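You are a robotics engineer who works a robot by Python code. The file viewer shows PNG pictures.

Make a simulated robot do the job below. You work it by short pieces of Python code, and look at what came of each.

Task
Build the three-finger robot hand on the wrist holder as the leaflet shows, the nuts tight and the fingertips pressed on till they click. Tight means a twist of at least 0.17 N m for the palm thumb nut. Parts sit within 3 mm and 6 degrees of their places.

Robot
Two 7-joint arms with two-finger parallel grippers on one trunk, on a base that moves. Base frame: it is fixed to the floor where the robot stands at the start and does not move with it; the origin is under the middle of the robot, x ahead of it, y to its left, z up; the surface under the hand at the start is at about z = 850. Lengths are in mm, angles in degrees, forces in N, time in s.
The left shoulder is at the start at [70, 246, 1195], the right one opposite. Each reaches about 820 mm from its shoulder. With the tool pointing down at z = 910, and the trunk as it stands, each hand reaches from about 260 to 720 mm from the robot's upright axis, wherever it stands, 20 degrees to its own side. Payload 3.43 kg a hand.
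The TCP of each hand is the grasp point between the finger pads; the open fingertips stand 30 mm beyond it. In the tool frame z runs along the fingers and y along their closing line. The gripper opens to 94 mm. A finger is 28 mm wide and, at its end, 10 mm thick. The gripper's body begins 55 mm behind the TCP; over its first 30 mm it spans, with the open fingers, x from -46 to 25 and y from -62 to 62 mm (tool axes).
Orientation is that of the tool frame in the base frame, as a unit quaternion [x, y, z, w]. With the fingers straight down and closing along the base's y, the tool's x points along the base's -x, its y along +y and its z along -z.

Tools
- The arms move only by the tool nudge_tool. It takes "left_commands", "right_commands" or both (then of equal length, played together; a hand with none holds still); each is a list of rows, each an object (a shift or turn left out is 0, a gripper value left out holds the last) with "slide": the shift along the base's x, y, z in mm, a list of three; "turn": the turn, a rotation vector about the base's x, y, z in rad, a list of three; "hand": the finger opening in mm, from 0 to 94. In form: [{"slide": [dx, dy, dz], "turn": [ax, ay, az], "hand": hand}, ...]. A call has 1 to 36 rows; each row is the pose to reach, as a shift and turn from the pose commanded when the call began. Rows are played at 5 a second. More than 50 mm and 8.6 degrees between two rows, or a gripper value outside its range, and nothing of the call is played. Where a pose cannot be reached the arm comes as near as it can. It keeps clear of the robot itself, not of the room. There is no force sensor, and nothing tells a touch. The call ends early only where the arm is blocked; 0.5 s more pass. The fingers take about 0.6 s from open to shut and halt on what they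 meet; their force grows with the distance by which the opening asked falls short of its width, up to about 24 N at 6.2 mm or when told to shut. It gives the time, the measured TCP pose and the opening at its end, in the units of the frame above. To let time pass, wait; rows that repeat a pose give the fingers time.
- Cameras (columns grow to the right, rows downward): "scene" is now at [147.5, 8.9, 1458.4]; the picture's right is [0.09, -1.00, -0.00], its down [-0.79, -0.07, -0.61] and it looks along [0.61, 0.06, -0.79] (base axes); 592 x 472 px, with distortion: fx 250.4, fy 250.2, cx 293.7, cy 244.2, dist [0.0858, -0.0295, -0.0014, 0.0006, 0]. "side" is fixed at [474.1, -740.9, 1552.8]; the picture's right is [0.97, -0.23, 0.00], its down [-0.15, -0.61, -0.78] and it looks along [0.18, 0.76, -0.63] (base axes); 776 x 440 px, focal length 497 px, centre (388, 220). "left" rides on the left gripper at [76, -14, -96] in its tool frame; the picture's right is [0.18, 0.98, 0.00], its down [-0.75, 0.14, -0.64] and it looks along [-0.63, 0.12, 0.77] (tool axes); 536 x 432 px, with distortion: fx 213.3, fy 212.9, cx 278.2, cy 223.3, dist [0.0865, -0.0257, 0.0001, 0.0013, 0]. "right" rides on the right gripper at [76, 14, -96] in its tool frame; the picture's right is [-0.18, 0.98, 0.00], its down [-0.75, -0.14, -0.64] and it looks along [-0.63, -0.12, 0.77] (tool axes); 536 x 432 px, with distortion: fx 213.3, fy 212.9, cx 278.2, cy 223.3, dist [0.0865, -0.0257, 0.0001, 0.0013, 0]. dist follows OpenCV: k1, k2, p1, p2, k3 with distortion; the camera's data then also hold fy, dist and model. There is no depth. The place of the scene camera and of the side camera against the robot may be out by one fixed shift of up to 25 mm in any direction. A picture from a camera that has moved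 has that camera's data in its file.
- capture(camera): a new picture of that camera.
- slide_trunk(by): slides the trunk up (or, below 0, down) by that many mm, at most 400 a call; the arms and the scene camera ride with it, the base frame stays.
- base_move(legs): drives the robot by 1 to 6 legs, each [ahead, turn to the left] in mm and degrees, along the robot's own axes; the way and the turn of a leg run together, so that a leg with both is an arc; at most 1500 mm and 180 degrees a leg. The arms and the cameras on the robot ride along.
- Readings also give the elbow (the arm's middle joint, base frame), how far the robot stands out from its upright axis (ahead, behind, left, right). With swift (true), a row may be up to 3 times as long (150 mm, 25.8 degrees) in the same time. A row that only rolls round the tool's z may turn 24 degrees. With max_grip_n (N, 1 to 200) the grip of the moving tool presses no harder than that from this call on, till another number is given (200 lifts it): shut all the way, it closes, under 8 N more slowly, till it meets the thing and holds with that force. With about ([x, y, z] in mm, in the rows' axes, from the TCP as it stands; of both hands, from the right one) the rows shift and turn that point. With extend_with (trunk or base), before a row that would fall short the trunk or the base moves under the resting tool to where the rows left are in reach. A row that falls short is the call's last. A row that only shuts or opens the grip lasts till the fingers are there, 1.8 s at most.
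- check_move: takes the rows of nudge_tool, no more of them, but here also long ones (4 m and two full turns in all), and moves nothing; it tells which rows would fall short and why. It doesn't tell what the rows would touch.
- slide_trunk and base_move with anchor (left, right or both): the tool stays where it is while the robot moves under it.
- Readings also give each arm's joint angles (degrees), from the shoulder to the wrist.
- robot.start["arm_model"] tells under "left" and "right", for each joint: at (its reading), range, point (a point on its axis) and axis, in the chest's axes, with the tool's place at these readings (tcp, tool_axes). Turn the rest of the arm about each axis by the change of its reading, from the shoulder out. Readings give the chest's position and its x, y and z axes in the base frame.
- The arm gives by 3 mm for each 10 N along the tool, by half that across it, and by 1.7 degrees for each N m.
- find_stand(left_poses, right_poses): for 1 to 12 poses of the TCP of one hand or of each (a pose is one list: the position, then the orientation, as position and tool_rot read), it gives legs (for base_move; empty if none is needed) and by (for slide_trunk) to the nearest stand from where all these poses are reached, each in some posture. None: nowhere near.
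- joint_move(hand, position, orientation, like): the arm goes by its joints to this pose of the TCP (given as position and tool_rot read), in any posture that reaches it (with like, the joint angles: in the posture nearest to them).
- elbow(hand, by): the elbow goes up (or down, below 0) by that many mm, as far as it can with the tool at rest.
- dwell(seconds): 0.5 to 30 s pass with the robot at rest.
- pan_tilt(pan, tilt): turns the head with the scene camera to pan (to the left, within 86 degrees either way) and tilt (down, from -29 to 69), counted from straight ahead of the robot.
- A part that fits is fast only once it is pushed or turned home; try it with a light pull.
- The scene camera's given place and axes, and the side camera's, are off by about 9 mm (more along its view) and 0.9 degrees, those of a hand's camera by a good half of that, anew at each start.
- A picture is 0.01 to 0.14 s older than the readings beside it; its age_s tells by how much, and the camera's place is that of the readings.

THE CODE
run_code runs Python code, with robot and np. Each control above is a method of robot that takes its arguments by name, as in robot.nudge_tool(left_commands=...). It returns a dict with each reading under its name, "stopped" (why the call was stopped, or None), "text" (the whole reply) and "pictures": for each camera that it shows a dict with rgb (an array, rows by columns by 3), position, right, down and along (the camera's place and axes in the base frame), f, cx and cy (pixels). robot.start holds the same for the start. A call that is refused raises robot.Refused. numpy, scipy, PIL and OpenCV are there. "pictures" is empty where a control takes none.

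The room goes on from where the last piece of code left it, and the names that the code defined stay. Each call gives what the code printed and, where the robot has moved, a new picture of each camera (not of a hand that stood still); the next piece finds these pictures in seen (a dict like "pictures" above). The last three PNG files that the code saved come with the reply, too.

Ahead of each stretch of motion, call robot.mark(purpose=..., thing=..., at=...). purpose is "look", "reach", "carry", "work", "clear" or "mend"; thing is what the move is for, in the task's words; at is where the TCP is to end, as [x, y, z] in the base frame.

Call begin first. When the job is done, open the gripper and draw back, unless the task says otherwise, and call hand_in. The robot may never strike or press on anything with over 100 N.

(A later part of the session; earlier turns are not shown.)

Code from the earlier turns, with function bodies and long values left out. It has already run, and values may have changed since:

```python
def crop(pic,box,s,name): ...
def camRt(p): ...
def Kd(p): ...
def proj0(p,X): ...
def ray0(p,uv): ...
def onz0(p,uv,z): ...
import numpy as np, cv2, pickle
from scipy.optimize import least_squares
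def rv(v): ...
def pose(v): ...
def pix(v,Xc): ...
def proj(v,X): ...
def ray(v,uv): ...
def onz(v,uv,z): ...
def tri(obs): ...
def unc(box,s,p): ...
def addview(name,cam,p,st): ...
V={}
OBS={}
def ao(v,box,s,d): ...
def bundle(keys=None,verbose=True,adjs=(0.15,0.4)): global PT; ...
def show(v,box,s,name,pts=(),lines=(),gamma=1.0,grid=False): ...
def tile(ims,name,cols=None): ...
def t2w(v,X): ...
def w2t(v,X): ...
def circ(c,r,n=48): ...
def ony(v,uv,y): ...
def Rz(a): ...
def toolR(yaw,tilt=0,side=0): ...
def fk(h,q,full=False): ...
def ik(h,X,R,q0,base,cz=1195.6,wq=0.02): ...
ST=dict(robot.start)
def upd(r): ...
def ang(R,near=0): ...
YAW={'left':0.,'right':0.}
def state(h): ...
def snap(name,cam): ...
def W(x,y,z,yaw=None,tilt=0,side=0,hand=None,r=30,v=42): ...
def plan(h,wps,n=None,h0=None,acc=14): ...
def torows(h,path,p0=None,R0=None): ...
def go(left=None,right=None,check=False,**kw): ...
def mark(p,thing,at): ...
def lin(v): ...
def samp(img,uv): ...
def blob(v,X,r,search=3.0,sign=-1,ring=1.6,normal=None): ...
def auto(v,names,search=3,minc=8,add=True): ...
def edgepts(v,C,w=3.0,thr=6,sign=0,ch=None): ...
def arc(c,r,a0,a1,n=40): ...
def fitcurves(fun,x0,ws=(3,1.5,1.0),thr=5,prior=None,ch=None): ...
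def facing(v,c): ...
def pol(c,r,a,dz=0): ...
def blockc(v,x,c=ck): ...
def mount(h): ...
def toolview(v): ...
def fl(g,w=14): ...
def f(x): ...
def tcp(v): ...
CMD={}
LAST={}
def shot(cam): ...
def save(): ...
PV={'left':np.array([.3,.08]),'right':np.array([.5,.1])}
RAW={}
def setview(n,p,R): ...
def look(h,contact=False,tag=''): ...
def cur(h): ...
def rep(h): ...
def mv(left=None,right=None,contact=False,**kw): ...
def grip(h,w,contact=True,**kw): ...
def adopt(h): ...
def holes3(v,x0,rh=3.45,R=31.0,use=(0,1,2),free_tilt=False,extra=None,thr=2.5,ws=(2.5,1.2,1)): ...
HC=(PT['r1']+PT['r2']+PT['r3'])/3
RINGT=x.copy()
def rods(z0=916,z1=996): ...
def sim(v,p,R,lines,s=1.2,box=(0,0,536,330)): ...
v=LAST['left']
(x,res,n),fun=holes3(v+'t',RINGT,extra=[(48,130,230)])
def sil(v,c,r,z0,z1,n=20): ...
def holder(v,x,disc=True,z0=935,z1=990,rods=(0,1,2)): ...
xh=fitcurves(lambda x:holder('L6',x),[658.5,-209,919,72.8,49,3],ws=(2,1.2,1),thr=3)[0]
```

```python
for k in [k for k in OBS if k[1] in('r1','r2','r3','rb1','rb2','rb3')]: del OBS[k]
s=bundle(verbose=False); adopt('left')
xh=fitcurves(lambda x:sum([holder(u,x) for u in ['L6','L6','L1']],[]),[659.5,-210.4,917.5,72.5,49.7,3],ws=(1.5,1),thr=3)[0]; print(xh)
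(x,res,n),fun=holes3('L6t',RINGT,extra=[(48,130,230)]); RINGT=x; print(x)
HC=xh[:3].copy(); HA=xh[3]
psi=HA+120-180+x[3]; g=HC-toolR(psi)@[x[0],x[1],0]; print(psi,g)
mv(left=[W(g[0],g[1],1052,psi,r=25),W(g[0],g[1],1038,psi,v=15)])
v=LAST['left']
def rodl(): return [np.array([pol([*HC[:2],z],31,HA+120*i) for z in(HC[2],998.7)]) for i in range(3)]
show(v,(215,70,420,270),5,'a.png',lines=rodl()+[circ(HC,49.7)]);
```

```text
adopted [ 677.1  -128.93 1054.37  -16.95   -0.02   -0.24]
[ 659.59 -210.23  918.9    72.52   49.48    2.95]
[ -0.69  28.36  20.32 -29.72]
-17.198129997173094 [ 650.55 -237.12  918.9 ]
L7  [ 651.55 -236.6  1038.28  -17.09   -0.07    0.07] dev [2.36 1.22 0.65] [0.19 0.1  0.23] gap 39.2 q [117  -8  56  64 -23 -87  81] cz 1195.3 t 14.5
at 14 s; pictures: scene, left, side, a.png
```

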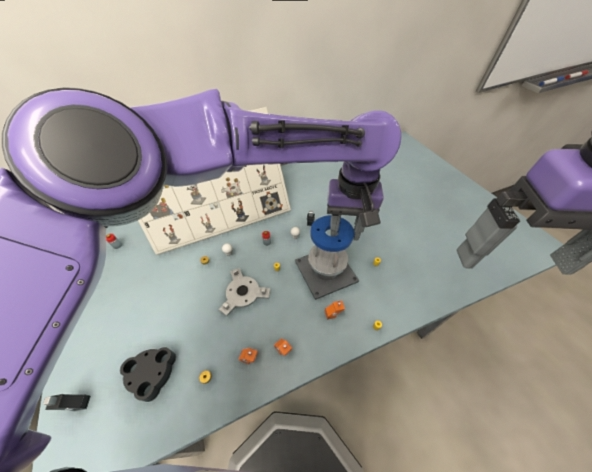

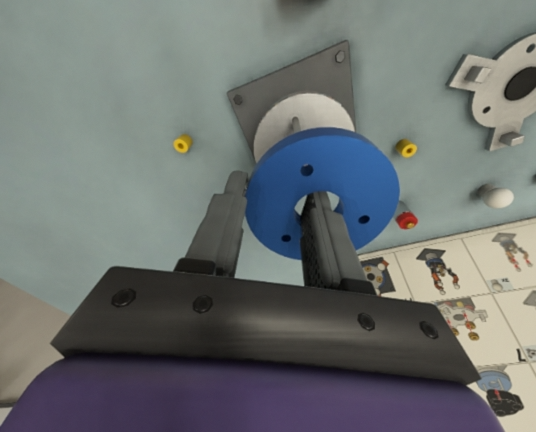

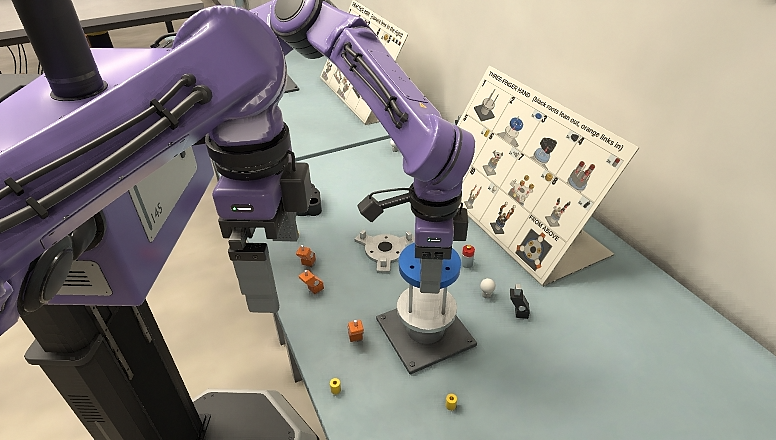

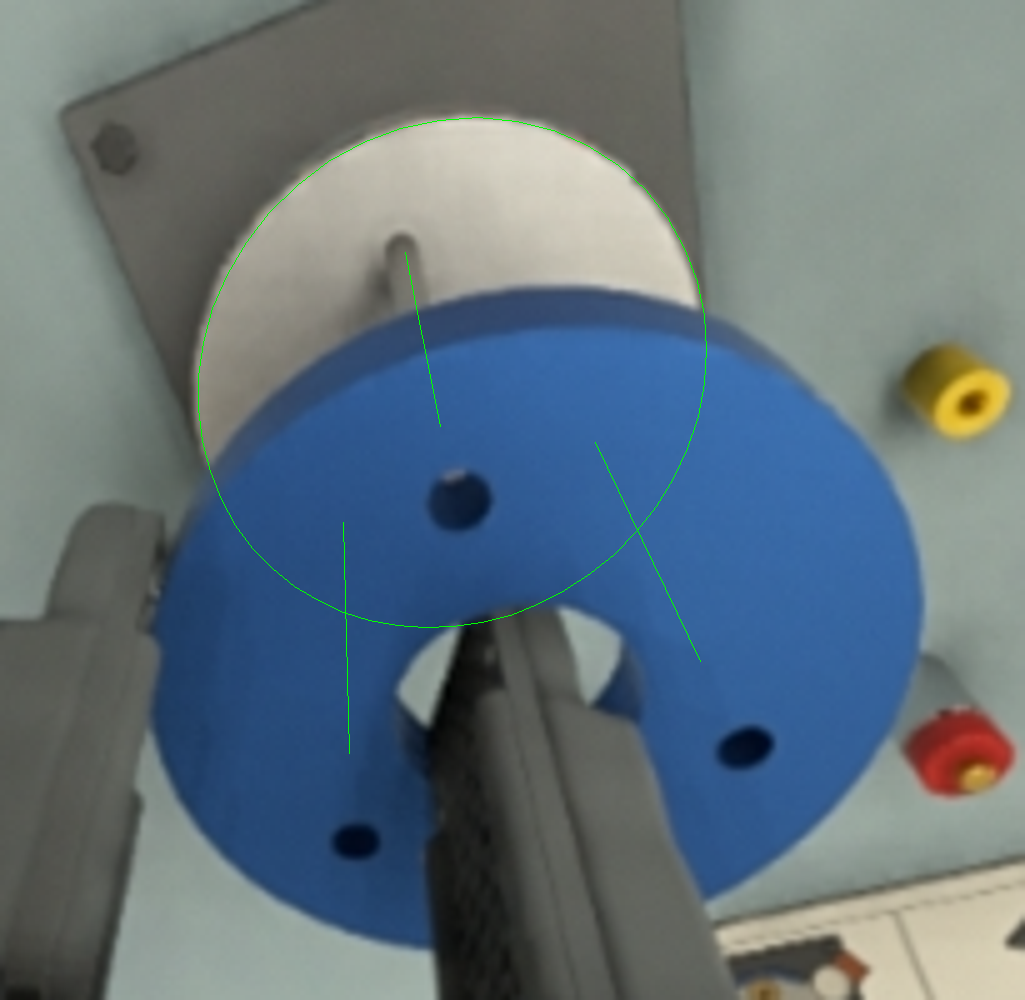

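```python
auto('L7','p1 p2 s1 s2'.split(),3)
ao('L7',(215,70),5,dict(h3=(114,150)))
u=proj('L7',PT['h1'])[0]; print(u); 
def refit(v,fun=None,sig=(1.0,0.12),pts=None,thr=3):
    """the pose of one view from known points and known edges"""
    w=V[v]; a0=w.get('adj',np.zeros(6)).copy(); w['adj']=a0.copy()
    ob=[(PT[k[1]],u) for k,u in OBS.items() if k[0]==v and k[1] in PT and (pts is None or k[1] in pts)]
    for ww in (2.5,1.2,1):
        Cs=[C for _,C in fun()] if fun else []; E=[edgepts(v,C,ww,thr) for C in Cs]
        def f(a):
            w['adj']=a; r=[a[:3]/np.radians(sig[1]),a[3:]/sig[0]]+[(proj(v,X)[0]-u)/0.2 for X,u in ob]
            r+=[((proj(v,C)-e[0])*e[1]).sum(1)[e[2]]/0.6 for C,e in zip(Cs,E)]
            return np.concatenate(r)
        s=least_squares(f,w['adj'],x_scale=[.002]*3+[1]*3,loss='soft_l1'); w['adj']=s.x
    sd=np.sqrt(np.diag(np.linalg.inv(s.jac.T@s.jac)))
    p,R=tcp(v); print(v,'adj',np.degrees(s.x[:3]),s.x[3:],'sd',sd[3:],'tcp',p,ang(R,YAW[w['cam']]),'res',np.abs(s.fun[6:]).mean().round(2))
refit('L7',lambda:[('L7',arc(HC,49.5,100,285,50))]+sil('L7',pol(HC,31,HA+120),2.95,921,945,8))
d=shot('side')
print('holder in side',fitcurves(lambda x:[(d,arc([x[0],x[1],916.1],49.1,170,340,40))]+sum([sil(d,pol([x[0],x[1],0],31,HA+120*i),2.93,925,975) for i in (1,2)],[]),[660,-208.5],thr=3))
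p,R=tcp('L7'); rc=p+R@RINGT[:3]; print('ring',rc)
print('ring in side',fitcurves(lambda x:[(d,arc([x[0],x[1],rc[2]-2],48,-10,50,20)),(d,arc([x[0],x[1],rc[2]-2],48,115,190,20))],[rc[0],rc[1]+2],thr=3,ch=[-1,0,1]))
```

```text
L7 {'p2': ([-1.7, 0.1], 106), 's1': ([-1.7, 0.0], 67), 's2': ([-0.8, -0.8], 52)}
[340.35  56.36]
L7 adj [0.11 0.04 0.17] [0.64 0.2  0.48] sd [0.39 0.3  0.36] tcp [ 652.15 -235.99 1038.69] [-16.92  -0.14   0.17] res 0.46
holder in side (array([ 659.88, -209.41]), 0.1259814556351667, 119)
ring [ 661.04 -208.98 1018.46]
ring in side (array([ 661.3 , -206.69]), 0.10983564233207527, 32)
at 14 s; pictures: none, as the robot has not moved
```

```python
src=open('lib8.py').read().replace("[.04+.003*d+.004*a,.01+.0006*d+.001*a]","[min(.15+.012*d+.01*a,1.2),min(.03+.002*d+.002*a,.25)]")
open('lib8.py','w').write(src); _pv,_raw=PV,RAW; exec(src); PV,RAW=_pv,_raw
adopt('left')
mv(left=[W(g[0],g[1],1035,psi,r=1.5,v=5),W(g[0],g[1],1027,psi,v=5)])
v=LAST['left']; auto(v,'p2 s1 s2'.split(),3)
refit(v,lambda:[(v,arc(HC,49.5,100,285,50))]+sil(v,pol(HC,31,HA+120),2.95,921,940,8))
(x,res,n),fun=holes3(v+'t',RINGT,extra=[(48,130,230)]); print(x,res,n)
show(v,(215,70,420,270),4,'a.png',lines=rodl()+[circ(HC,49.7)],gamma=.7);
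```

```text
adopted [ 652.15 -235.99 1038.69  -16.92   -0.14    0.17]
L8  [ 650.38 -237.06 1027.15  -17.28    0.01    0.01] dev [-0.5   0.17  0.45] [ 0.02 -0.04 -0.25] gap 39.2 q [116  -8  56  65 -24 -85  80] cz 1195.4 t 16.3
L8 {'p2': ([-0.3, -0.4], 109), 's1': ([-0.7, 0.0], 72), 's2': ([0.2, 0.4], 56)}
L8 adj [ 0.02 -0.   -0.12] [-0.23  0.29  0.22] sd [0.35 0.27 0.36] tcp [ 650.13 -236.89 1027.37] [-17.4    0.     0.03] res 0.5
[ -0.63  28.35  20.22 -29.67] 0.11388632039329279 93
at 16 s; pictures: scene, left, side, a.png
```

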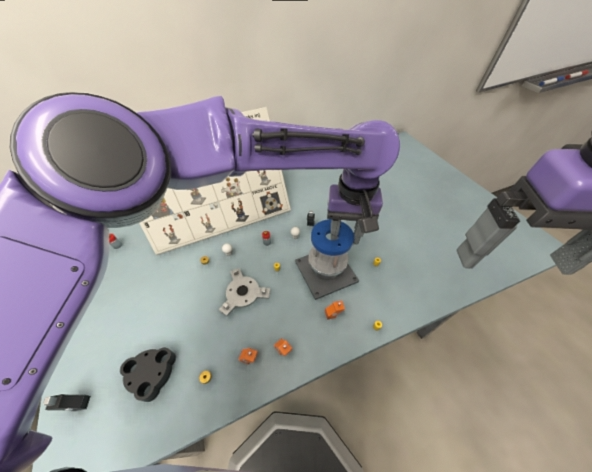

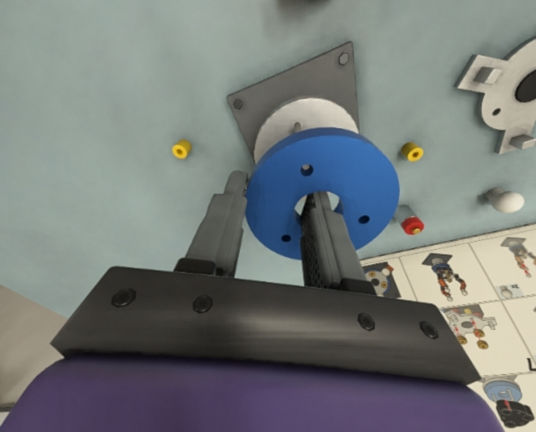

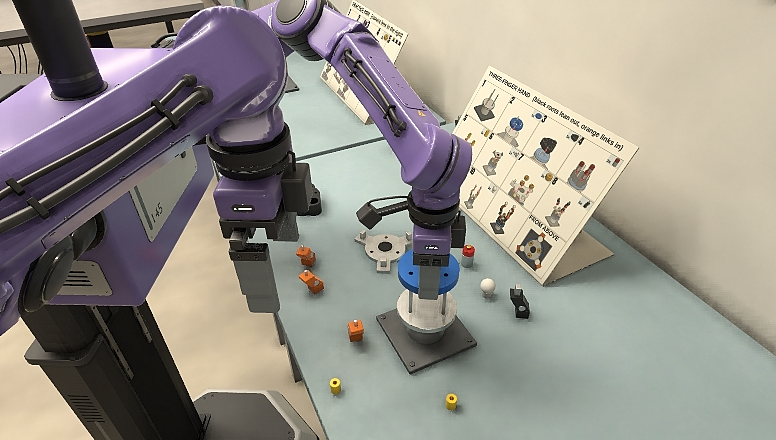

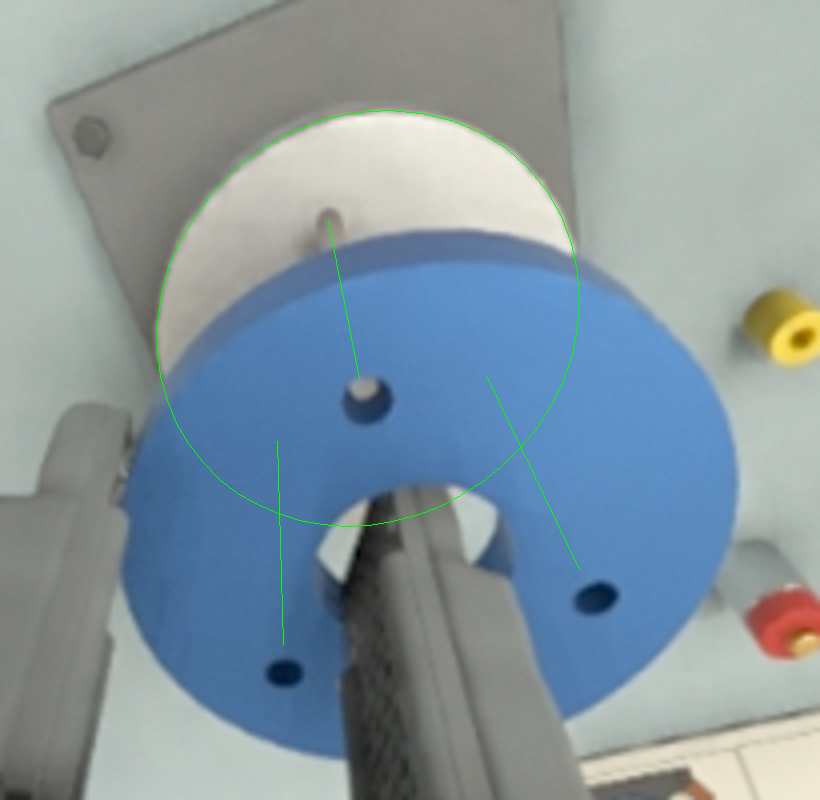

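```python
adopt('left')
mv(left=[W(g[0],g[1],1012,psi,r=3,v=7),W(g[0],g[1],962,psi,r=4,v=16),W(g[0],g[1],949.5,psi,v=6)],contact=True)
v=LAST['left']
(x,res,n),fun=holes3(v+'t',RINGT,use=(),extra=[(48,130,230),(48,40,130),(16,-50,30),(48,-60,40)],ws=(1.5,1)); print(x,res,n)
show(v,(215,90,420,290),4,'a.png',lines=rodl()+[circ(HC+[0,0,12],48)],gamma=.7);
```

```text
adopted [ 650.13 -236.89 1027.37  -17.4     0.      0.03]
STOPPED stopped in row 5 (left hand): the arm was blocked; the commanded pose is now the measured one
L9  [ 650.55 -237.12  949.5   -17.2    -0.      0.  ] dev [ 0.57 -0.47 70.14] [ 0.14 -0.12 -0.18] gap 39.3 q [116  -9  55  64 -24 -84  80] cz 1193.8 t 17.6
[ -1.27  29.97  21.91 -29.72] 0.3886854120951288 22
at 18 s; pictures: scene, left, side, a.png
```

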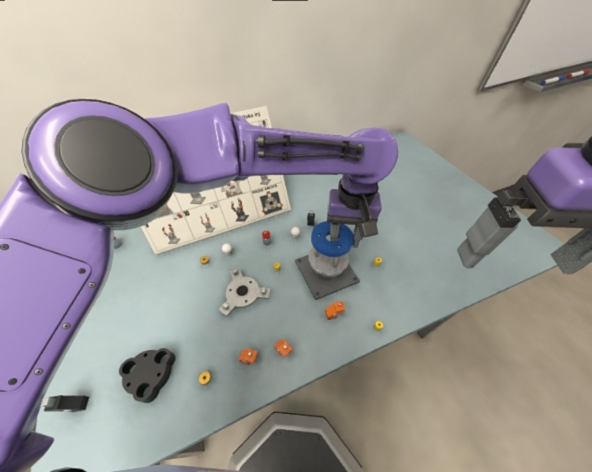

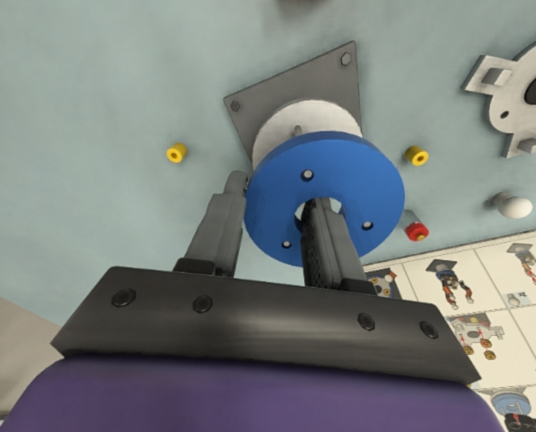

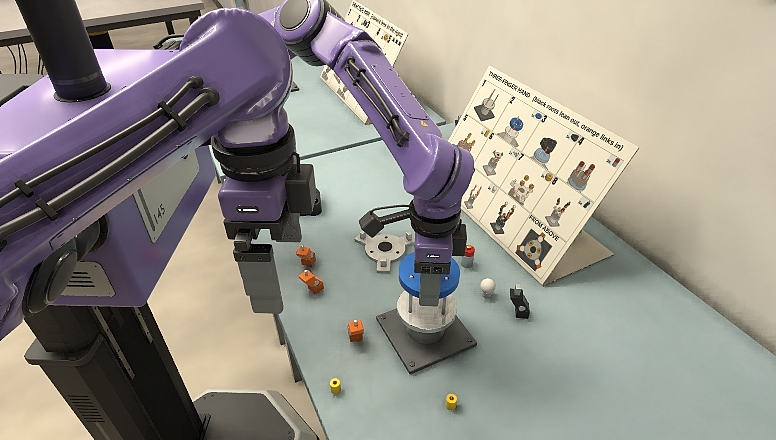

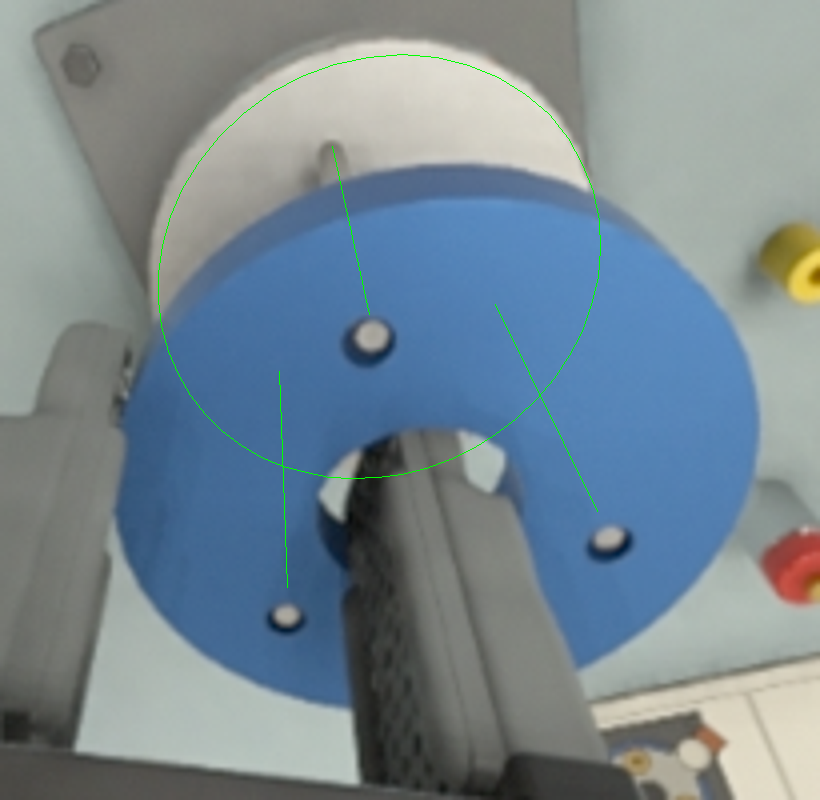

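```python
print({k:ST[k] for k in ST if k not in('arm_model','pictures','text')})
CMD['left']=tcp('L9'); PV['left']=np.array([.5,.1])
auto(v,'p2 s1 s2'.split(),3)
refit(v,lambda:[(v,arc(HC,49.5,110,285,50))]+sil(v,pol(HC,31,HA+120),2.95,921,935,8))
T=v+'t'
def ringfun(x):
    Tm=rv([np.radians(x[4]),np.radians(x[5]),0]); c=np.array(x[:3])
    o=[(T,arc(pol([0,0,0],31,x[3]+120*i),3.45,110,250,12)@Tm.T+c) for i in range(3)]
    o+=[(T,arc([0,0,0],r,a0,a1,30)@Tm.T+c) for r,a0,a1 in[(48,185,235),(48,60,150),(16,-50,40),(48,-60,20)]]
    return o
xr,res,n=fitcurves(ringfun,[-.7,28.3,17,-29.7,-5,0],ws=(4,2,1.2,1),thr=2.5); print(xr,res,n)
p,R=tcp(v); Tm=rv([np.radians(xr[4]),np.radians(xr[5]),0])
for i in range(3): print('hole',p+R@(Tm@pol([0,0,0],31,xr[3]+120*i)+xr[:3]))
print('rods',[pol(HC,31,HA+120*i) for i in(1,0,2)])
tips=[unc((215,90),4,q) for q in[(371,335),(608,538),(287,615)]]
for u,i in zip(tips,(1,0,2)):
    q=pol(HC,31,HA+120*i); s=least_squares(lambda z:proj(v,[q[0],q[1],z[0]])[0]-u,[1000.]); print(s.x,s.fun)
d=shot('side')
tile([show(T,(235,120,415,275),5,None,lines=[C for _,C in ringfun(xr)],gamma=.7),show(d,(385,235,475,335),8,None)],'a.png')
```

```text
{'stopped': None, 'time_s': 17.6, 'left_position': [651.1, -238.1, 1019.8], 'left_tool_rot': [0.151, 0.988, 0.001, 0.0], 'left_finger_gap': 39.3, 'left_joint angles': [115.5, -8.8, 54.9, 64.1, -23.8, -84.1, 79.5], 'left_elbow': [533.1, 63.4, 1297.1], 'right_position': [442.2, -345.6, 1208.7], 'right_tool_rot': [0.132, 0.991, 0.0, -0.001], 'right_finger_gap': 93.9, 'right_joint angles': [154.4, 64.3, 59.4, 123.8, 83.1, 125.2, -168.3], 'right_elbow': [182.6, -541.8, 1319.8], 'trunk travel left (down, up)': [-776.0, 64.0], 'robot x, y, heading': [165.2, -21.6, -15.1], 'stands out': [581.0, 272.0, 309.0, 569.0],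 'chest position': [166.6, -21.7, 1193.8], 'chest axes': [[0.9649, -0.2625, 0.0], [0.2625, 0.9649, -0.0007], [0.0002, 0.0007, 1.0]], 'head pan, tilt': [5.3, 52.5], 'taken': '', "left joints allow a turn about the tool's z of": [280.0, -100.0], "right joints allow a turn about the tool's z of": [340.0, 0.0], 'stopped in row 5 (left hand)': 'the arm was blocked; the commanded pose is now the measured one'}
L9 {'p2': ([1.8, 2.3], 100), 's1': ([0.5, 2.8], 67), 's2': ([-2.6, 2.5], 52)}
L9 adj [0.21 0.26 0.12] [ 0.62 -0.01 -5.03] sd [0.57 0.28 0.43] tcp [ 651.33 -237.07 1014.23] [-17.26  -0.24   0.3 ] res 0.47
[ -0.52  28.09  13.41 -26.11  -0.66   0.  ] 0.10680354513353463 121
hole [ 629.5  -215.09 1000.85]
hole [ 671.32 -181.41 1001.47]
hole [ 679.58 -234.46 1000.57]
rods [array([ 629.33, -216.95,  918.9 ]), array([ 668.91, -180.66,  918.9 ]), array([ 680.55, -233.08,  918.9 ])]
[999.93] [-0.28  0.06]
[1000.42] [-0.22  0.11]
[1000.29] [-0.46  0.02]
at 18 s; pictures: a.png
```

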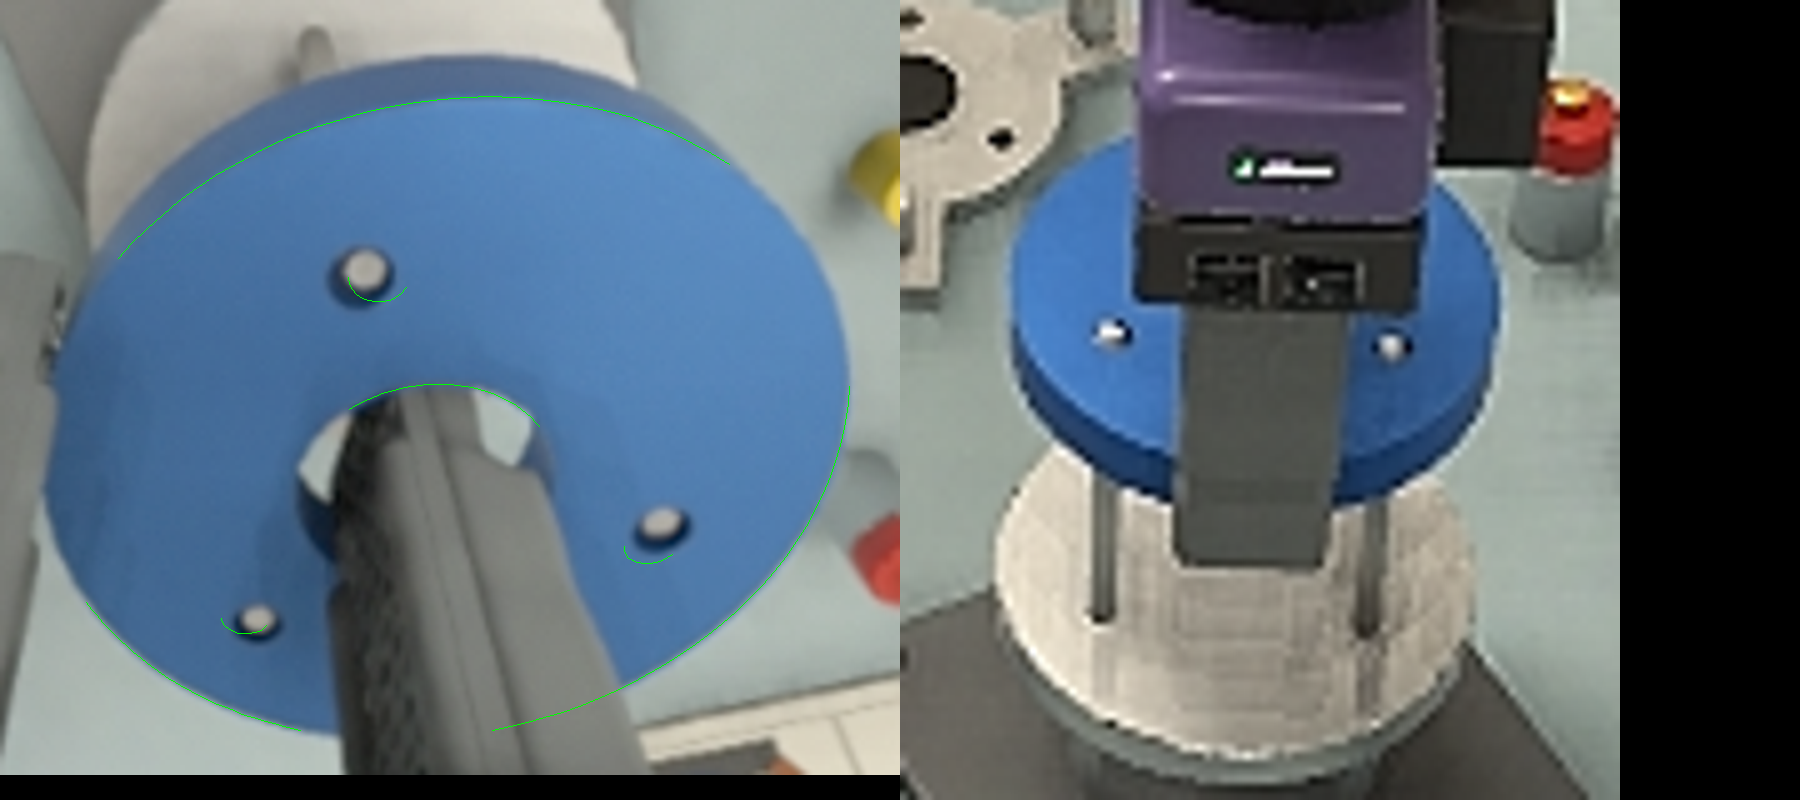

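```python
snap('L9b','left'); toolview('L9b'); print(tcp('L9b')[0],ST['left_position'],ST['time_s'],ST['chest position'])
v='L9b'; auto(v,'p2 s1 s2'.split(),4)
refit(v,lambda:[(v,arc(HC,49.5,110,285,50))]+sil(v,pol(HC,31,HA+120),2.95,921,935,8),sig=(3,.2))
sv=shot('scene'); auto(sv,'k1 k2 k3 p1 p2 p3 nM nF s2 s3'.split(),3); refit(sv,sig=(3,.3)) if 0 else None
def refit_fixed(v,sig=(3,.3)):
    w=V[v]; ob=[(PT[k[1]],u) for k,u in OBS.items() if k[0]==v and k[1] in PT]
    def f(a):
        w['adj']=a; return np.concatenate([a[:3]/np.radians(sig[1]),a[3:]/sig[0]]+[(proj(v,X)[0]-u)/0.15 for X,u in ob])
    s=least_squares(f,np.zeros(6),x_scale=[.002]*3+[1]*3); w['adj']=s.x; print(v,np.degrees(s.x[:3]),s.x[3:],V[v]['t'])
refit_fixed(sv); print(V['S1']['t'],V['S1']['adj'])
T=v+'t'
def ringfun(x):
    Tm=rv([np.radians(x[4]),np.radians(x[5]),0]); c=np.array(x[:3])
    o=[(T,arc(pol([0,0,0],31,x[3]+120*i),3.45,110,250,12)@Tm.T+c) for i in range(3)]
    o+=[(T,arc([0,0,0],r,a0,a1,30)@Tm.T+c) for r,a0,a1 in[(48,185,235),(48,60,150),(16,-50,40),(48,-60,20)]]
    return o
xr,res,n=fitcurves(ringfun,[-.52,28.1,13.4,-29.7,-.6,0],ws=(1.2,1),thr=2.5); print(xr,res,n)
p,R=tcp(v); Tm=rv([np.radians(xr[4]),np.radians(xr[5]),0])
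for i in range(3): print('hole',p+R@(Tm@pol([0,0,0],31,xr[3]+120*i)+xr[:3]))
ims=[show(T,(u[0]-12,u[1]-12,u[0]+12,u[1]+12),16,None,lines=[C for _,C in ringfun(xr)][:3],gamma=.6) for u in tips]
ims.append(show('L6',(120,108,150,132),16,None,gamma=.8))
tile(ims,'a.png')
```

```text
[ 651.15 -237.07 1019.48] [651.1, -238.1, 1019.8] 17.6 [166.6, -21.7, 1193.8]
L9b {'p2': ([2.2, 2.5], 99), 's1': ([1.0, 3.0], 66), 's2': ([-1.9, 2.6], 52)}
L9b adj [0.21 0.45 0.11] [ 1.06 -0.56 -4.68] sd [0.56 0.28 0.46] tcp [ 651.48 -237.13 1014.16] [-17.27  -0.32   0.29] res 0.47
S2 {'k1': ([-1.0, 1.5], 39), 'k2': ([-1.1, 1.6], 42), 'k3': ([-0.9, 1.2], 36), 'p1': ([-0.5, 0.6], 51), 'p2': ([-0.4, 0.4], 47), 'p3': ([-0.7, 0.6], 40), 'nM': ([-0.7, 0.3], 29), 'nF': ([-0.6, 1.5], 60), 's2': ([0.4, 0.5], 25), 's3': ([0.3, 1.1], 41)}
S2 [0.02 0.25 0.01] [ 5.14 -1.19 -0.66] [ 310.4  -51.1 1457.5]
[ 309.2  -51.3 1458.5] [-0.   -0.   -0.    0.11 -0.11  0.02]
[ -0.54  28.08  13.39 -30.33  -0.71   0.01] 0.11944537567612346 145
hole [ 630.08 -217.39 1000.8 ]
hole [ 669.32 -180.74 1001.46]
hole [ 681.44 -233.04 1000.49]
at 18 s; pictures: a.png
```

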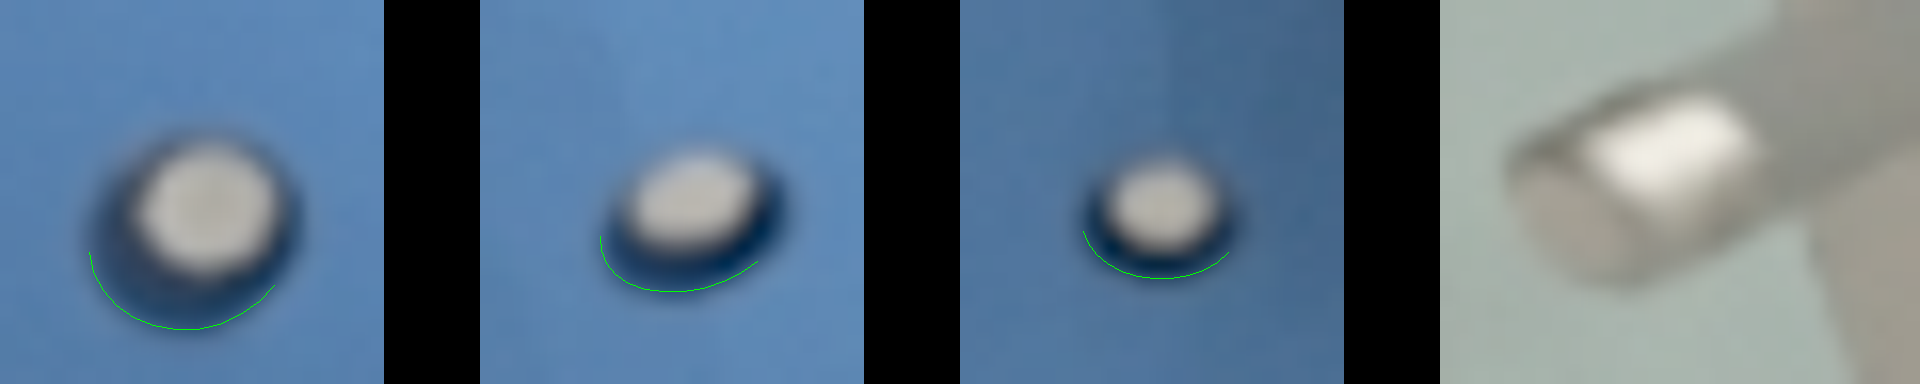

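```python
def status(ringx):
    v=LAST['left']; auto(v,'p2 s1 s2'.split(),4)
    refit(v,lambda:[(v,arc(HC,49.5,110,285,50))],sig=(3,.3))
    sv=shot('scene'); 
    for n in 'k1 k2 k3 p1 p2 p3 nM nF s2 s3'.split():
        b=blob(sv,PT[n],3,3)
        if b[1]>15: OBS[(sv,n)]=b[0]
    refit_fixed(sv)
    for k in [k for k in OBS if k[0]==sv]: del OBS[k]
    global T; T=v+'t'
    xr,res,n=fitcurves(lambda x:ringfun(x)[3:],ringx,ws=(3,1.2,1),thr=2.5,prior=np.array([0,0,0,1,0,0])); p,R=tcp(v); print('ring in tool',xr,res,n,'world',p+R@xr[:3]); return xr
for k in [k for k in OBS if k[0] in('S2','L9')]: del OBS[k]
CMD['left']=(np.array([651.1,-237.4,1019.6]),toolR(-17.35)); 
mark('mend','blue ring',[650.7,-237.3,1014])
mv(left=[W(650.7,-237.3,1014.3,-17.35,v=4)],contact=True)
xr=status(xr)
```

```text
L10  [ 650.7  -237.3  1014.3   -17.35   -0.      0.  ] dev [ 0.29 -0.25  4.88] [ 0.41 -0.47  0.06] gap 39.0 q [115  -9  55  64 -24 -84  79] cz 1195.1 t 18.3
L10 {'p2': ([1.3, -0.9], 103), 's1': ([0.1, -0.3], 67), 's2': ([0.1, -0.5], 55)}
L10 adj [-0.16 -0.04 -0.07] [ 0.45  0.72 -0.28] sd [0.5  0.37 0.47] tcp [ 651.49 -237.2  1018.98] [-17.36   0.42   0.38] res 0.54
S3 [-0.1   0.08 -0.02] [0.99 1.02 0.56] [ 308.4  -51.1 1458.8]
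ring in tool [ -0.55  28.14  13.48 -30.33  -0.6    0.06] 0.10264799683561734 116 world [ 660.53 -210.45 1005.69]
at 18 s; pictures: scene, side
```

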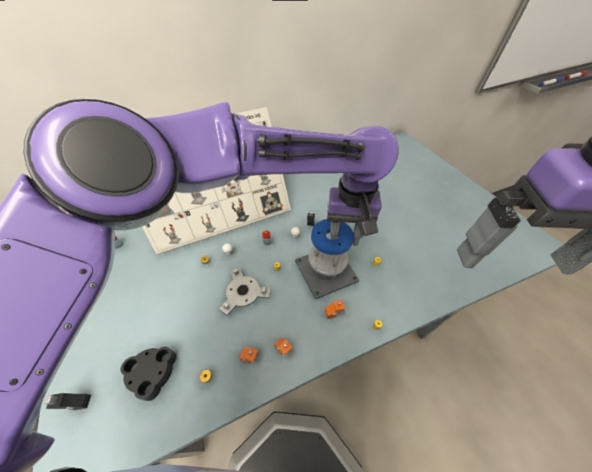

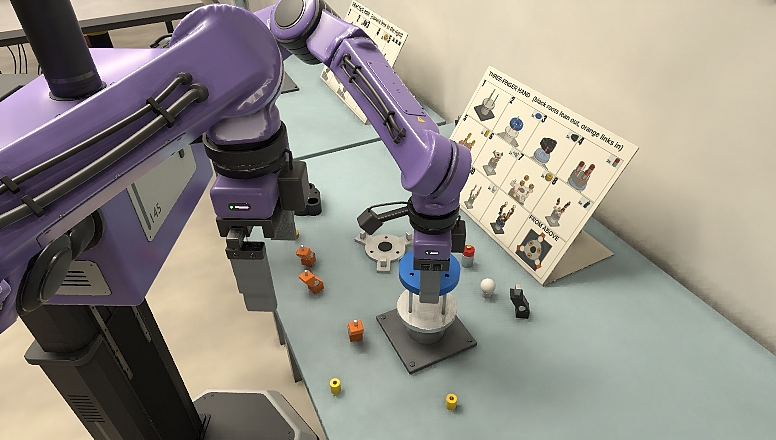

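```python
v=LAST['left'];T=v+'t'
def ringfun2(x):
    Tm=rv([np.radians(x[4]),np.radians(x[5]),0]); c=np.array(x[:3])
    o=[(T,arc(pol([0,0,0],31,x[3]+120*i),3.45,60,300,24)@Tm.T+c) for i in range(3)]
    o+=[(T,arc([0,0,0],r,a0,a1,30)@Tm.T+c) for r,a0,a1 in[(48,185,235),(48,60,150),(16,-50,40),(48,-60,20)]]
    return o
xr,res,n=fitcurves(ringfun2,xr,ws=(1.2,1),thr=2.5); print(xr,res,n)
p,R=tcp(v); Tm=rv([np.radians(xr[4]),np.radians(xr[5]),0]); print('normal',np.degrees((R@Tm@[0,0,-1])[:2]))
for i,j in zip(range(3),(1,0,2)): print('hole-rod',p+R@(Tm@pol([0,0,0],31,xr[3]+120*i)+xr[:3])-pol(HC,31,HA+120*j))
ims=[show(v,(u[0]-12,u[1]-12,u[0]+12,u[1]+12),14,None,lines=[circ(pol([*HC[:2],1000.2],31,HA+120*j),2.25) for j in range(3)],gamma=.6) for u in tips]
tile(ims,'a.png')
show(v,(215,40,420,270),4,'b.png',lines=rodl()+[circ(HC,49.5)],gamma=.8);
```

```text
[ -0.55  28.12  13.45 -30.23  -0.66   0.07] 0.11892048201200486 182
normal [-0.64 -0.89]
hole-rod [ 0.98 -0.43 86.37]
hole-rod [ 0.75 -0.19 87.37]
hole-rod [ 1.08 -0.11 86.69]
at 18 s; pictures: a.png, b.png
```

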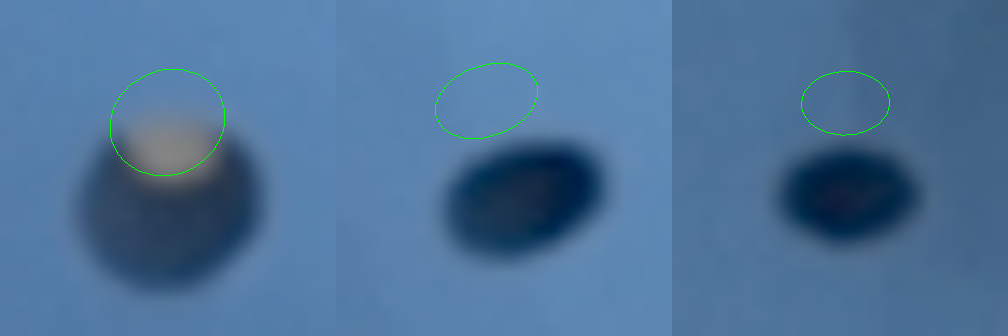

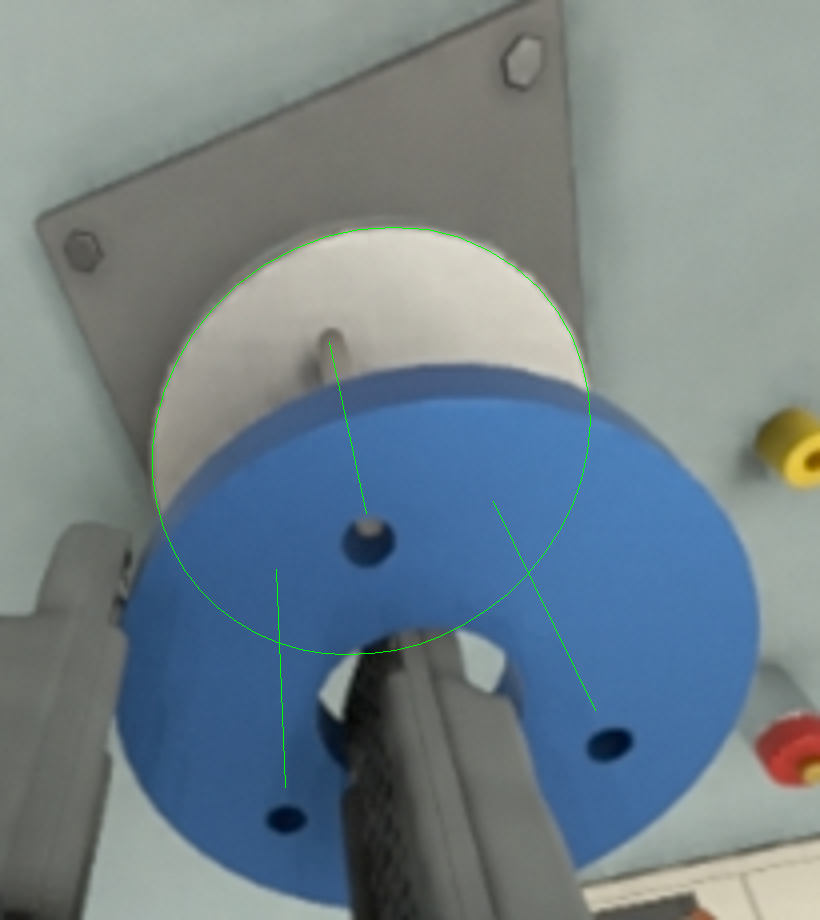

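```python
adopt('left')
def plate_goal(x,zc,ang0):
    """tool pose that puts a held three-hole plate (pose x in the tool) level on the rods, its top at zc"""
    Tm=rv([np.radians(x[4]),np.radians(x[5]),0]) if len(x)>4 else np.eye(3)
    Rp=Tm@Rz(x[3]); Rw=Rz(ang0)@np.diag([1.,-1,-1]); R=Rw@Rp.T
    return np.array([HC[0],HC[1],zc])-R@np.array(x[:3]),ang(R,YAW['left'])
g,a=plate_goal(xr,1004,HA+120); print(g,a)
mv(left=[W(g[0],g[1],g[2],*a,r=1,v=2),W(g[0],g[1],g[2]-7,*a,v=2)],contact=True)
xr=status(xr); v=LAST['left']
show(v,(230,90,420,280),4,'a.png',lines=rodl()+[circ(HC,49.5)],gamma=.8);
```

```text
adopted [ 651.49 -237.2  1018.98  -17.36    0.42    0.38]
[ 650.54 -236.69 1017.77] [-17.71   0.07  -0.66]
L11  [ 650.54 -236.69 1010.77  -17.71    0.07   -0.66] dev [ 0.52 -0.63  8.48] [ 0.22 -0.56  0.16] gap 38.9 q [114  -8  56  64 -26 -84  80] cz 1197.5 t 20.0
L11 {'p2': ([0.4, -0.2], 111), 's1': ([-0.2, 0.2], 71), 's2': ([-0.3, 0.2], 60)}
L11 adj [ 0.03  0.1  -0.03] [ 0.6   0.17 -0.67] sd [0.51 0.36 0.49] tcp [ 651.5  -237.14 1018.44] [-17.59   0.44  -0.27] res 0.52
S4 [-0.12  0.13 -0.03] [1.34 1.26 0.74] [ 307.1  -50.3 1461.6]
ring in tool [ -0.67  28.21  13.33 -30.23  -0.8    0.71] 0.11686863137039481 117 world [ 660.73 -210.54 1004.99]
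at 20 s; pictures: scene, side, a.png
```

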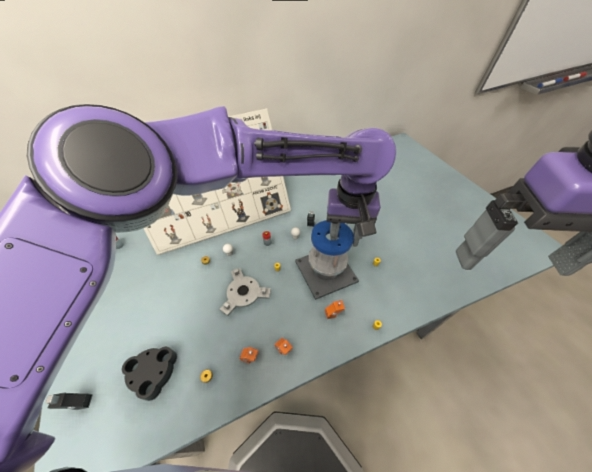

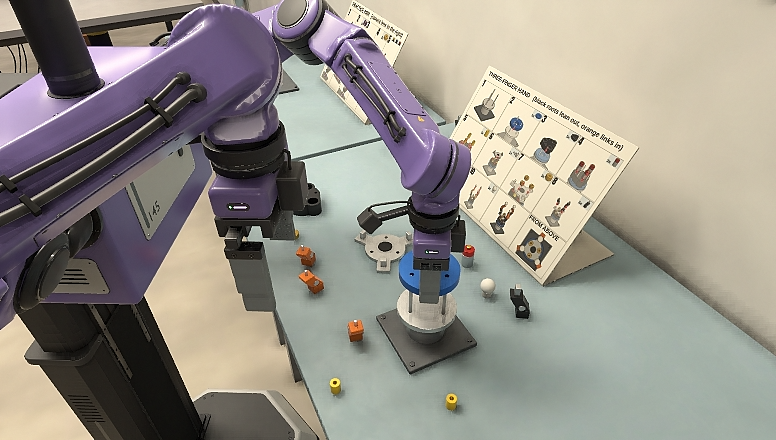

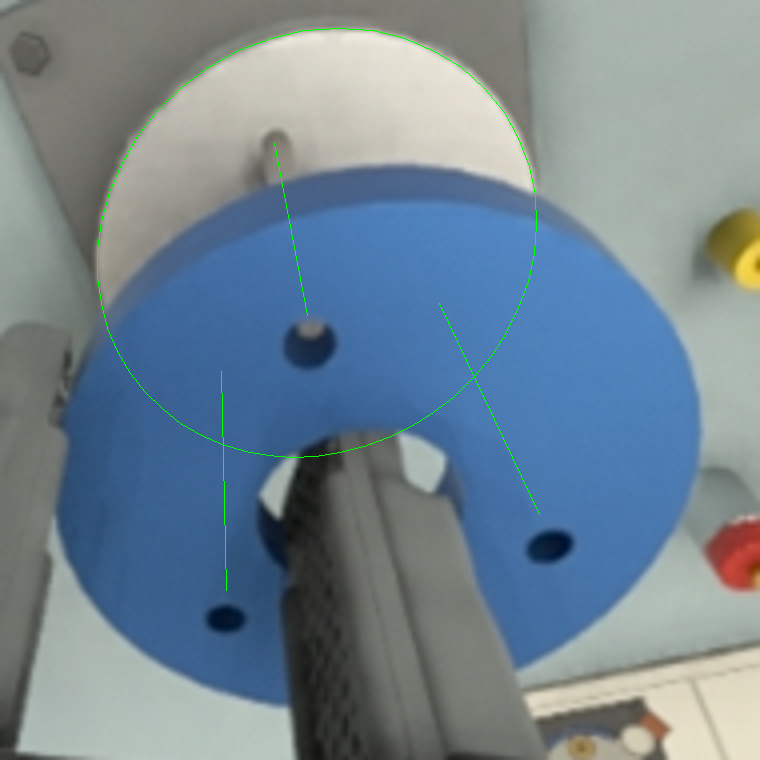

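```python
s0=state('left')
mv(left=[W(s0[0],s0[1],s0[2]+14.5,*s0[3:],v=6)],contact=True)
CMD['left']=tcp(LAST['left'])
xr=status(xr); v=LAST['left'];T=v+'t'
xr,res,n=fitcurves(ringfun2,xr,ws=(1.2,1),thr=2.5); print(xr,res,n)
p,R=tcp(v); Tm=rv([np.radians(xr[4]),np.radians(xr[5]),0]); print('normal',np.degrees((R@Tm@[0,0,-1])[:2]))
for i,j in zip(range(3),(1,0,2)): print('hole-rod',p+R@(Tm@pol([0,0,0],31,xr[3]+120*i)+xr[:3])-pol(HC,31,HA+120*j))
```

```text
L12  [ 650.54 -236.69 1025.27  -17.71    0.07   -0.66] dev [ 0.83 -0.8  -4.17] [-0.02 -0.13  0.12] gap 38.9 q [115  -8  56  65 -26 -84  80] cz 1197.7 t 21.4
L12 {'p2': ([-0.8, -0.1], 114), 's1': ([-0.9, 0.1], 68), 's2': ([-0.1, 0.1], 56)}
L12 adj [ 0.08  0.02 -0.01] [0.09 0.07 0.11] sd [0.52 0.39 0.5 ] tcp [ 651.43 -237.3  1021.17] [-17.6    0.16  -0.56] res 0.56
S5 [-0.07  0.08 -0.02] [0.76 0.83 0.35] [ 310.2  -51.8 1461. ]
ring in tool [ -0.65  28.21  13.28 -30.23  -0.81   0.76] 0.10707444577955415 117 world [ 660.57 -210.75 1007.61]
[ -0.6   28.11  13.15 -30.06  -0.81   0.89] 0.11934739709542966 182
normal [ 0.62 -0.46]
hole-rod [ 0.9  -0.56 89.12]
hole-rod [ 0.94 -0.61 88.98]
hole-rod [ 0.87 -0.62 88.44]
at 21 s; pictures: scene, side
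```

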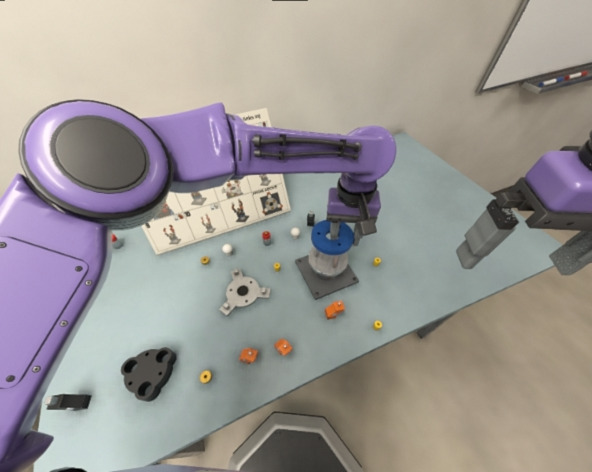

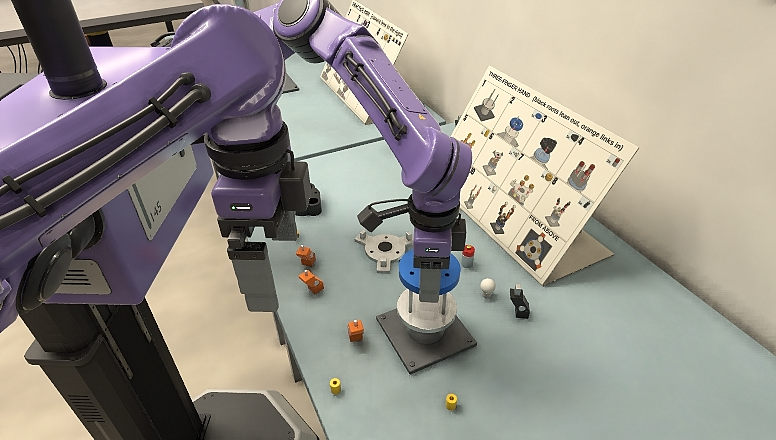

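```python
def ringstat():
    global xr,T,v
    v=LAST['left'];T=v+'t'
    for n in 'p2 s1 s2'.split():
        b=blob(v,PT[n],3,4)
        if b and b[1]>25: OBS[(v,n)]=b[0]
    refit(v,lambda:[(v,arc(HC,49.5,110,285,50))],sig=(2,.2))
    xr,res,n=fitcurves(ringfun2,xr,ws=(1.5,1),thr=2.5); print(xr,res,n)
    p,R=tcp(v); Tm=rv([np.radians(xr[4]),np.radians(xr[5]),0]); print('normal',np.degrees((R@Tm@[0,0,-1])[:2]))
    print('hole-rod',[(p+R@(Tm@pol([0,0,0],31,xr[3]+120*i)+xr[:3])-pol([*HC[:2],0],31,HA+120*j)).round(2) for i,j in zip(range(3),(1,0,2))])
adopt('left')
g,a=plate_goal(xr,1007.3,HA+120); print(g,a)
mv(left=[W(*g,*a,v=2)],contact=True)
ringstat()
```

```text
adopted [ 651.43 -237.3  1021.17  -17.6     0.16   -0.56]
[ 650.41 -236.6  1020.84] [-17.53   0.89  -0.81]
L13  [ 650.41 -236.6  1020.84  -17.53    0.89   -0.81] dev [ 1.07 -0.57  1.99] [ 0.17  0.1  -0.1 ] gap 38.9 q [115  -7  56  66 -26 -83  80] cz 1197.8 t 22.0
L13 adj [0.02 0.03 0.09] [-0.09  0.05 -0.44] sd [0.45 0.34 0.42] tcp [ 651.35 -236.97 1022.33] [-17.54   0.7   -0.67] res 0.48
[ -0.6   28.1   13.15 -30.09  -0.83   0.9 ] 0.12387474388880441 182
normal [ 0.14 -0.22]
hole-rod [array([   0.91,   -0.34, 1008.91]), array([   0.89,   -0.32, 1008.95]), array([   0.91,   -0.32, 1008.73])]
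at 22 s; pictures: scene, side
```

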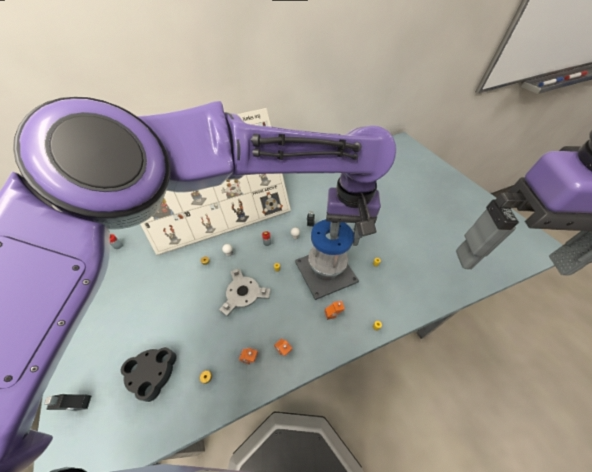

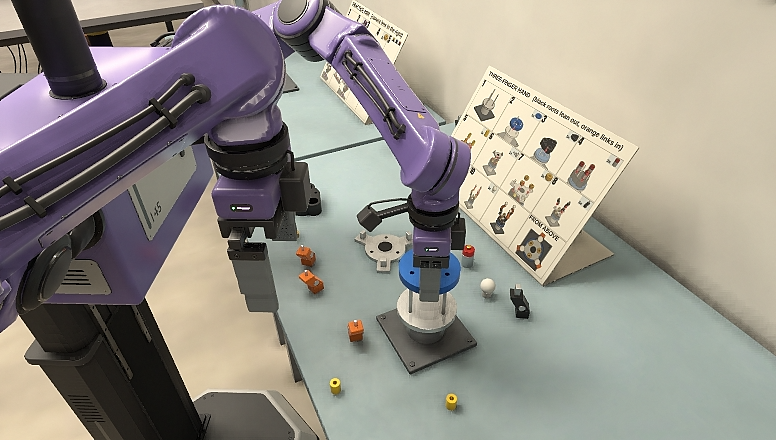

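```python
T9='L9bt'
def tipfun(x): return [(T9,arc(pol(x[:3],31,x[3]+120*i),x[4],40,320,24)) for i in range(3)]
def fitc(fun,x0,ws=(1.2,.8),ch=[1,0,0],thr=3): return fitcurves(fun,x0,ws=ws,thr=thr,ch=ch)
xt=fitc(tipfun,[0.1,28.2,14.2,-29.7,2.25]); print('tips in tool',xt)
T=T9; print('ring in tool',fitcurves(ringfun,[-.52,28.1,13.4,-30.2,-.6,0],ws=(1.2,1),thr=2.5))
T=v+'t'
# tips in L6
def tf6(x): return [('L6',arc(pol(x[:3],31,x[3]+120*i),x[4],facing('L6',HC)+90,facing('L6',HC)+270,16)) for i in (1,2)]+sum([sil('L6',pol(x[:3],31,x[3]+120*i),2.95,935,988) for i in range(3)],[])
print('L6',fitcurves(tf6,[HC[0],HC[1],999,HA,2.25],ws=(1,.8),thr=3))
dd=[k for k in V if k[0]=='D']; print(dd)
tile([show('D3',(403,268,453,290),16,None),show('D2',(403,258,453,280),16,None)],'a.png',1)
show('L6',(118,102,160,136),20,'b.png',lines=[circ(pol([*HC[:2],z],31,HA+120),r) for z,r in((999,2.25),(993,3))],gamma=.8);
```

```text
tips in tool (array([  0.25,  28.16,  13.93, -29.85,   2.06]), 0.09461979769113547, 72)
ring in tool (array([ -0.54,  28.08,  13.39, -30.32,  -0.69,   0.  ]), 0.11986697903301774, 145)
L6 (array([ 659.74, -210.4 ,  998.77,   72.52,    2.79]), 0.07740974922594034, 143)
['D0', 'D1', 'D2', 'D3']
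at 22 s; pictures: a.png, b.png
```

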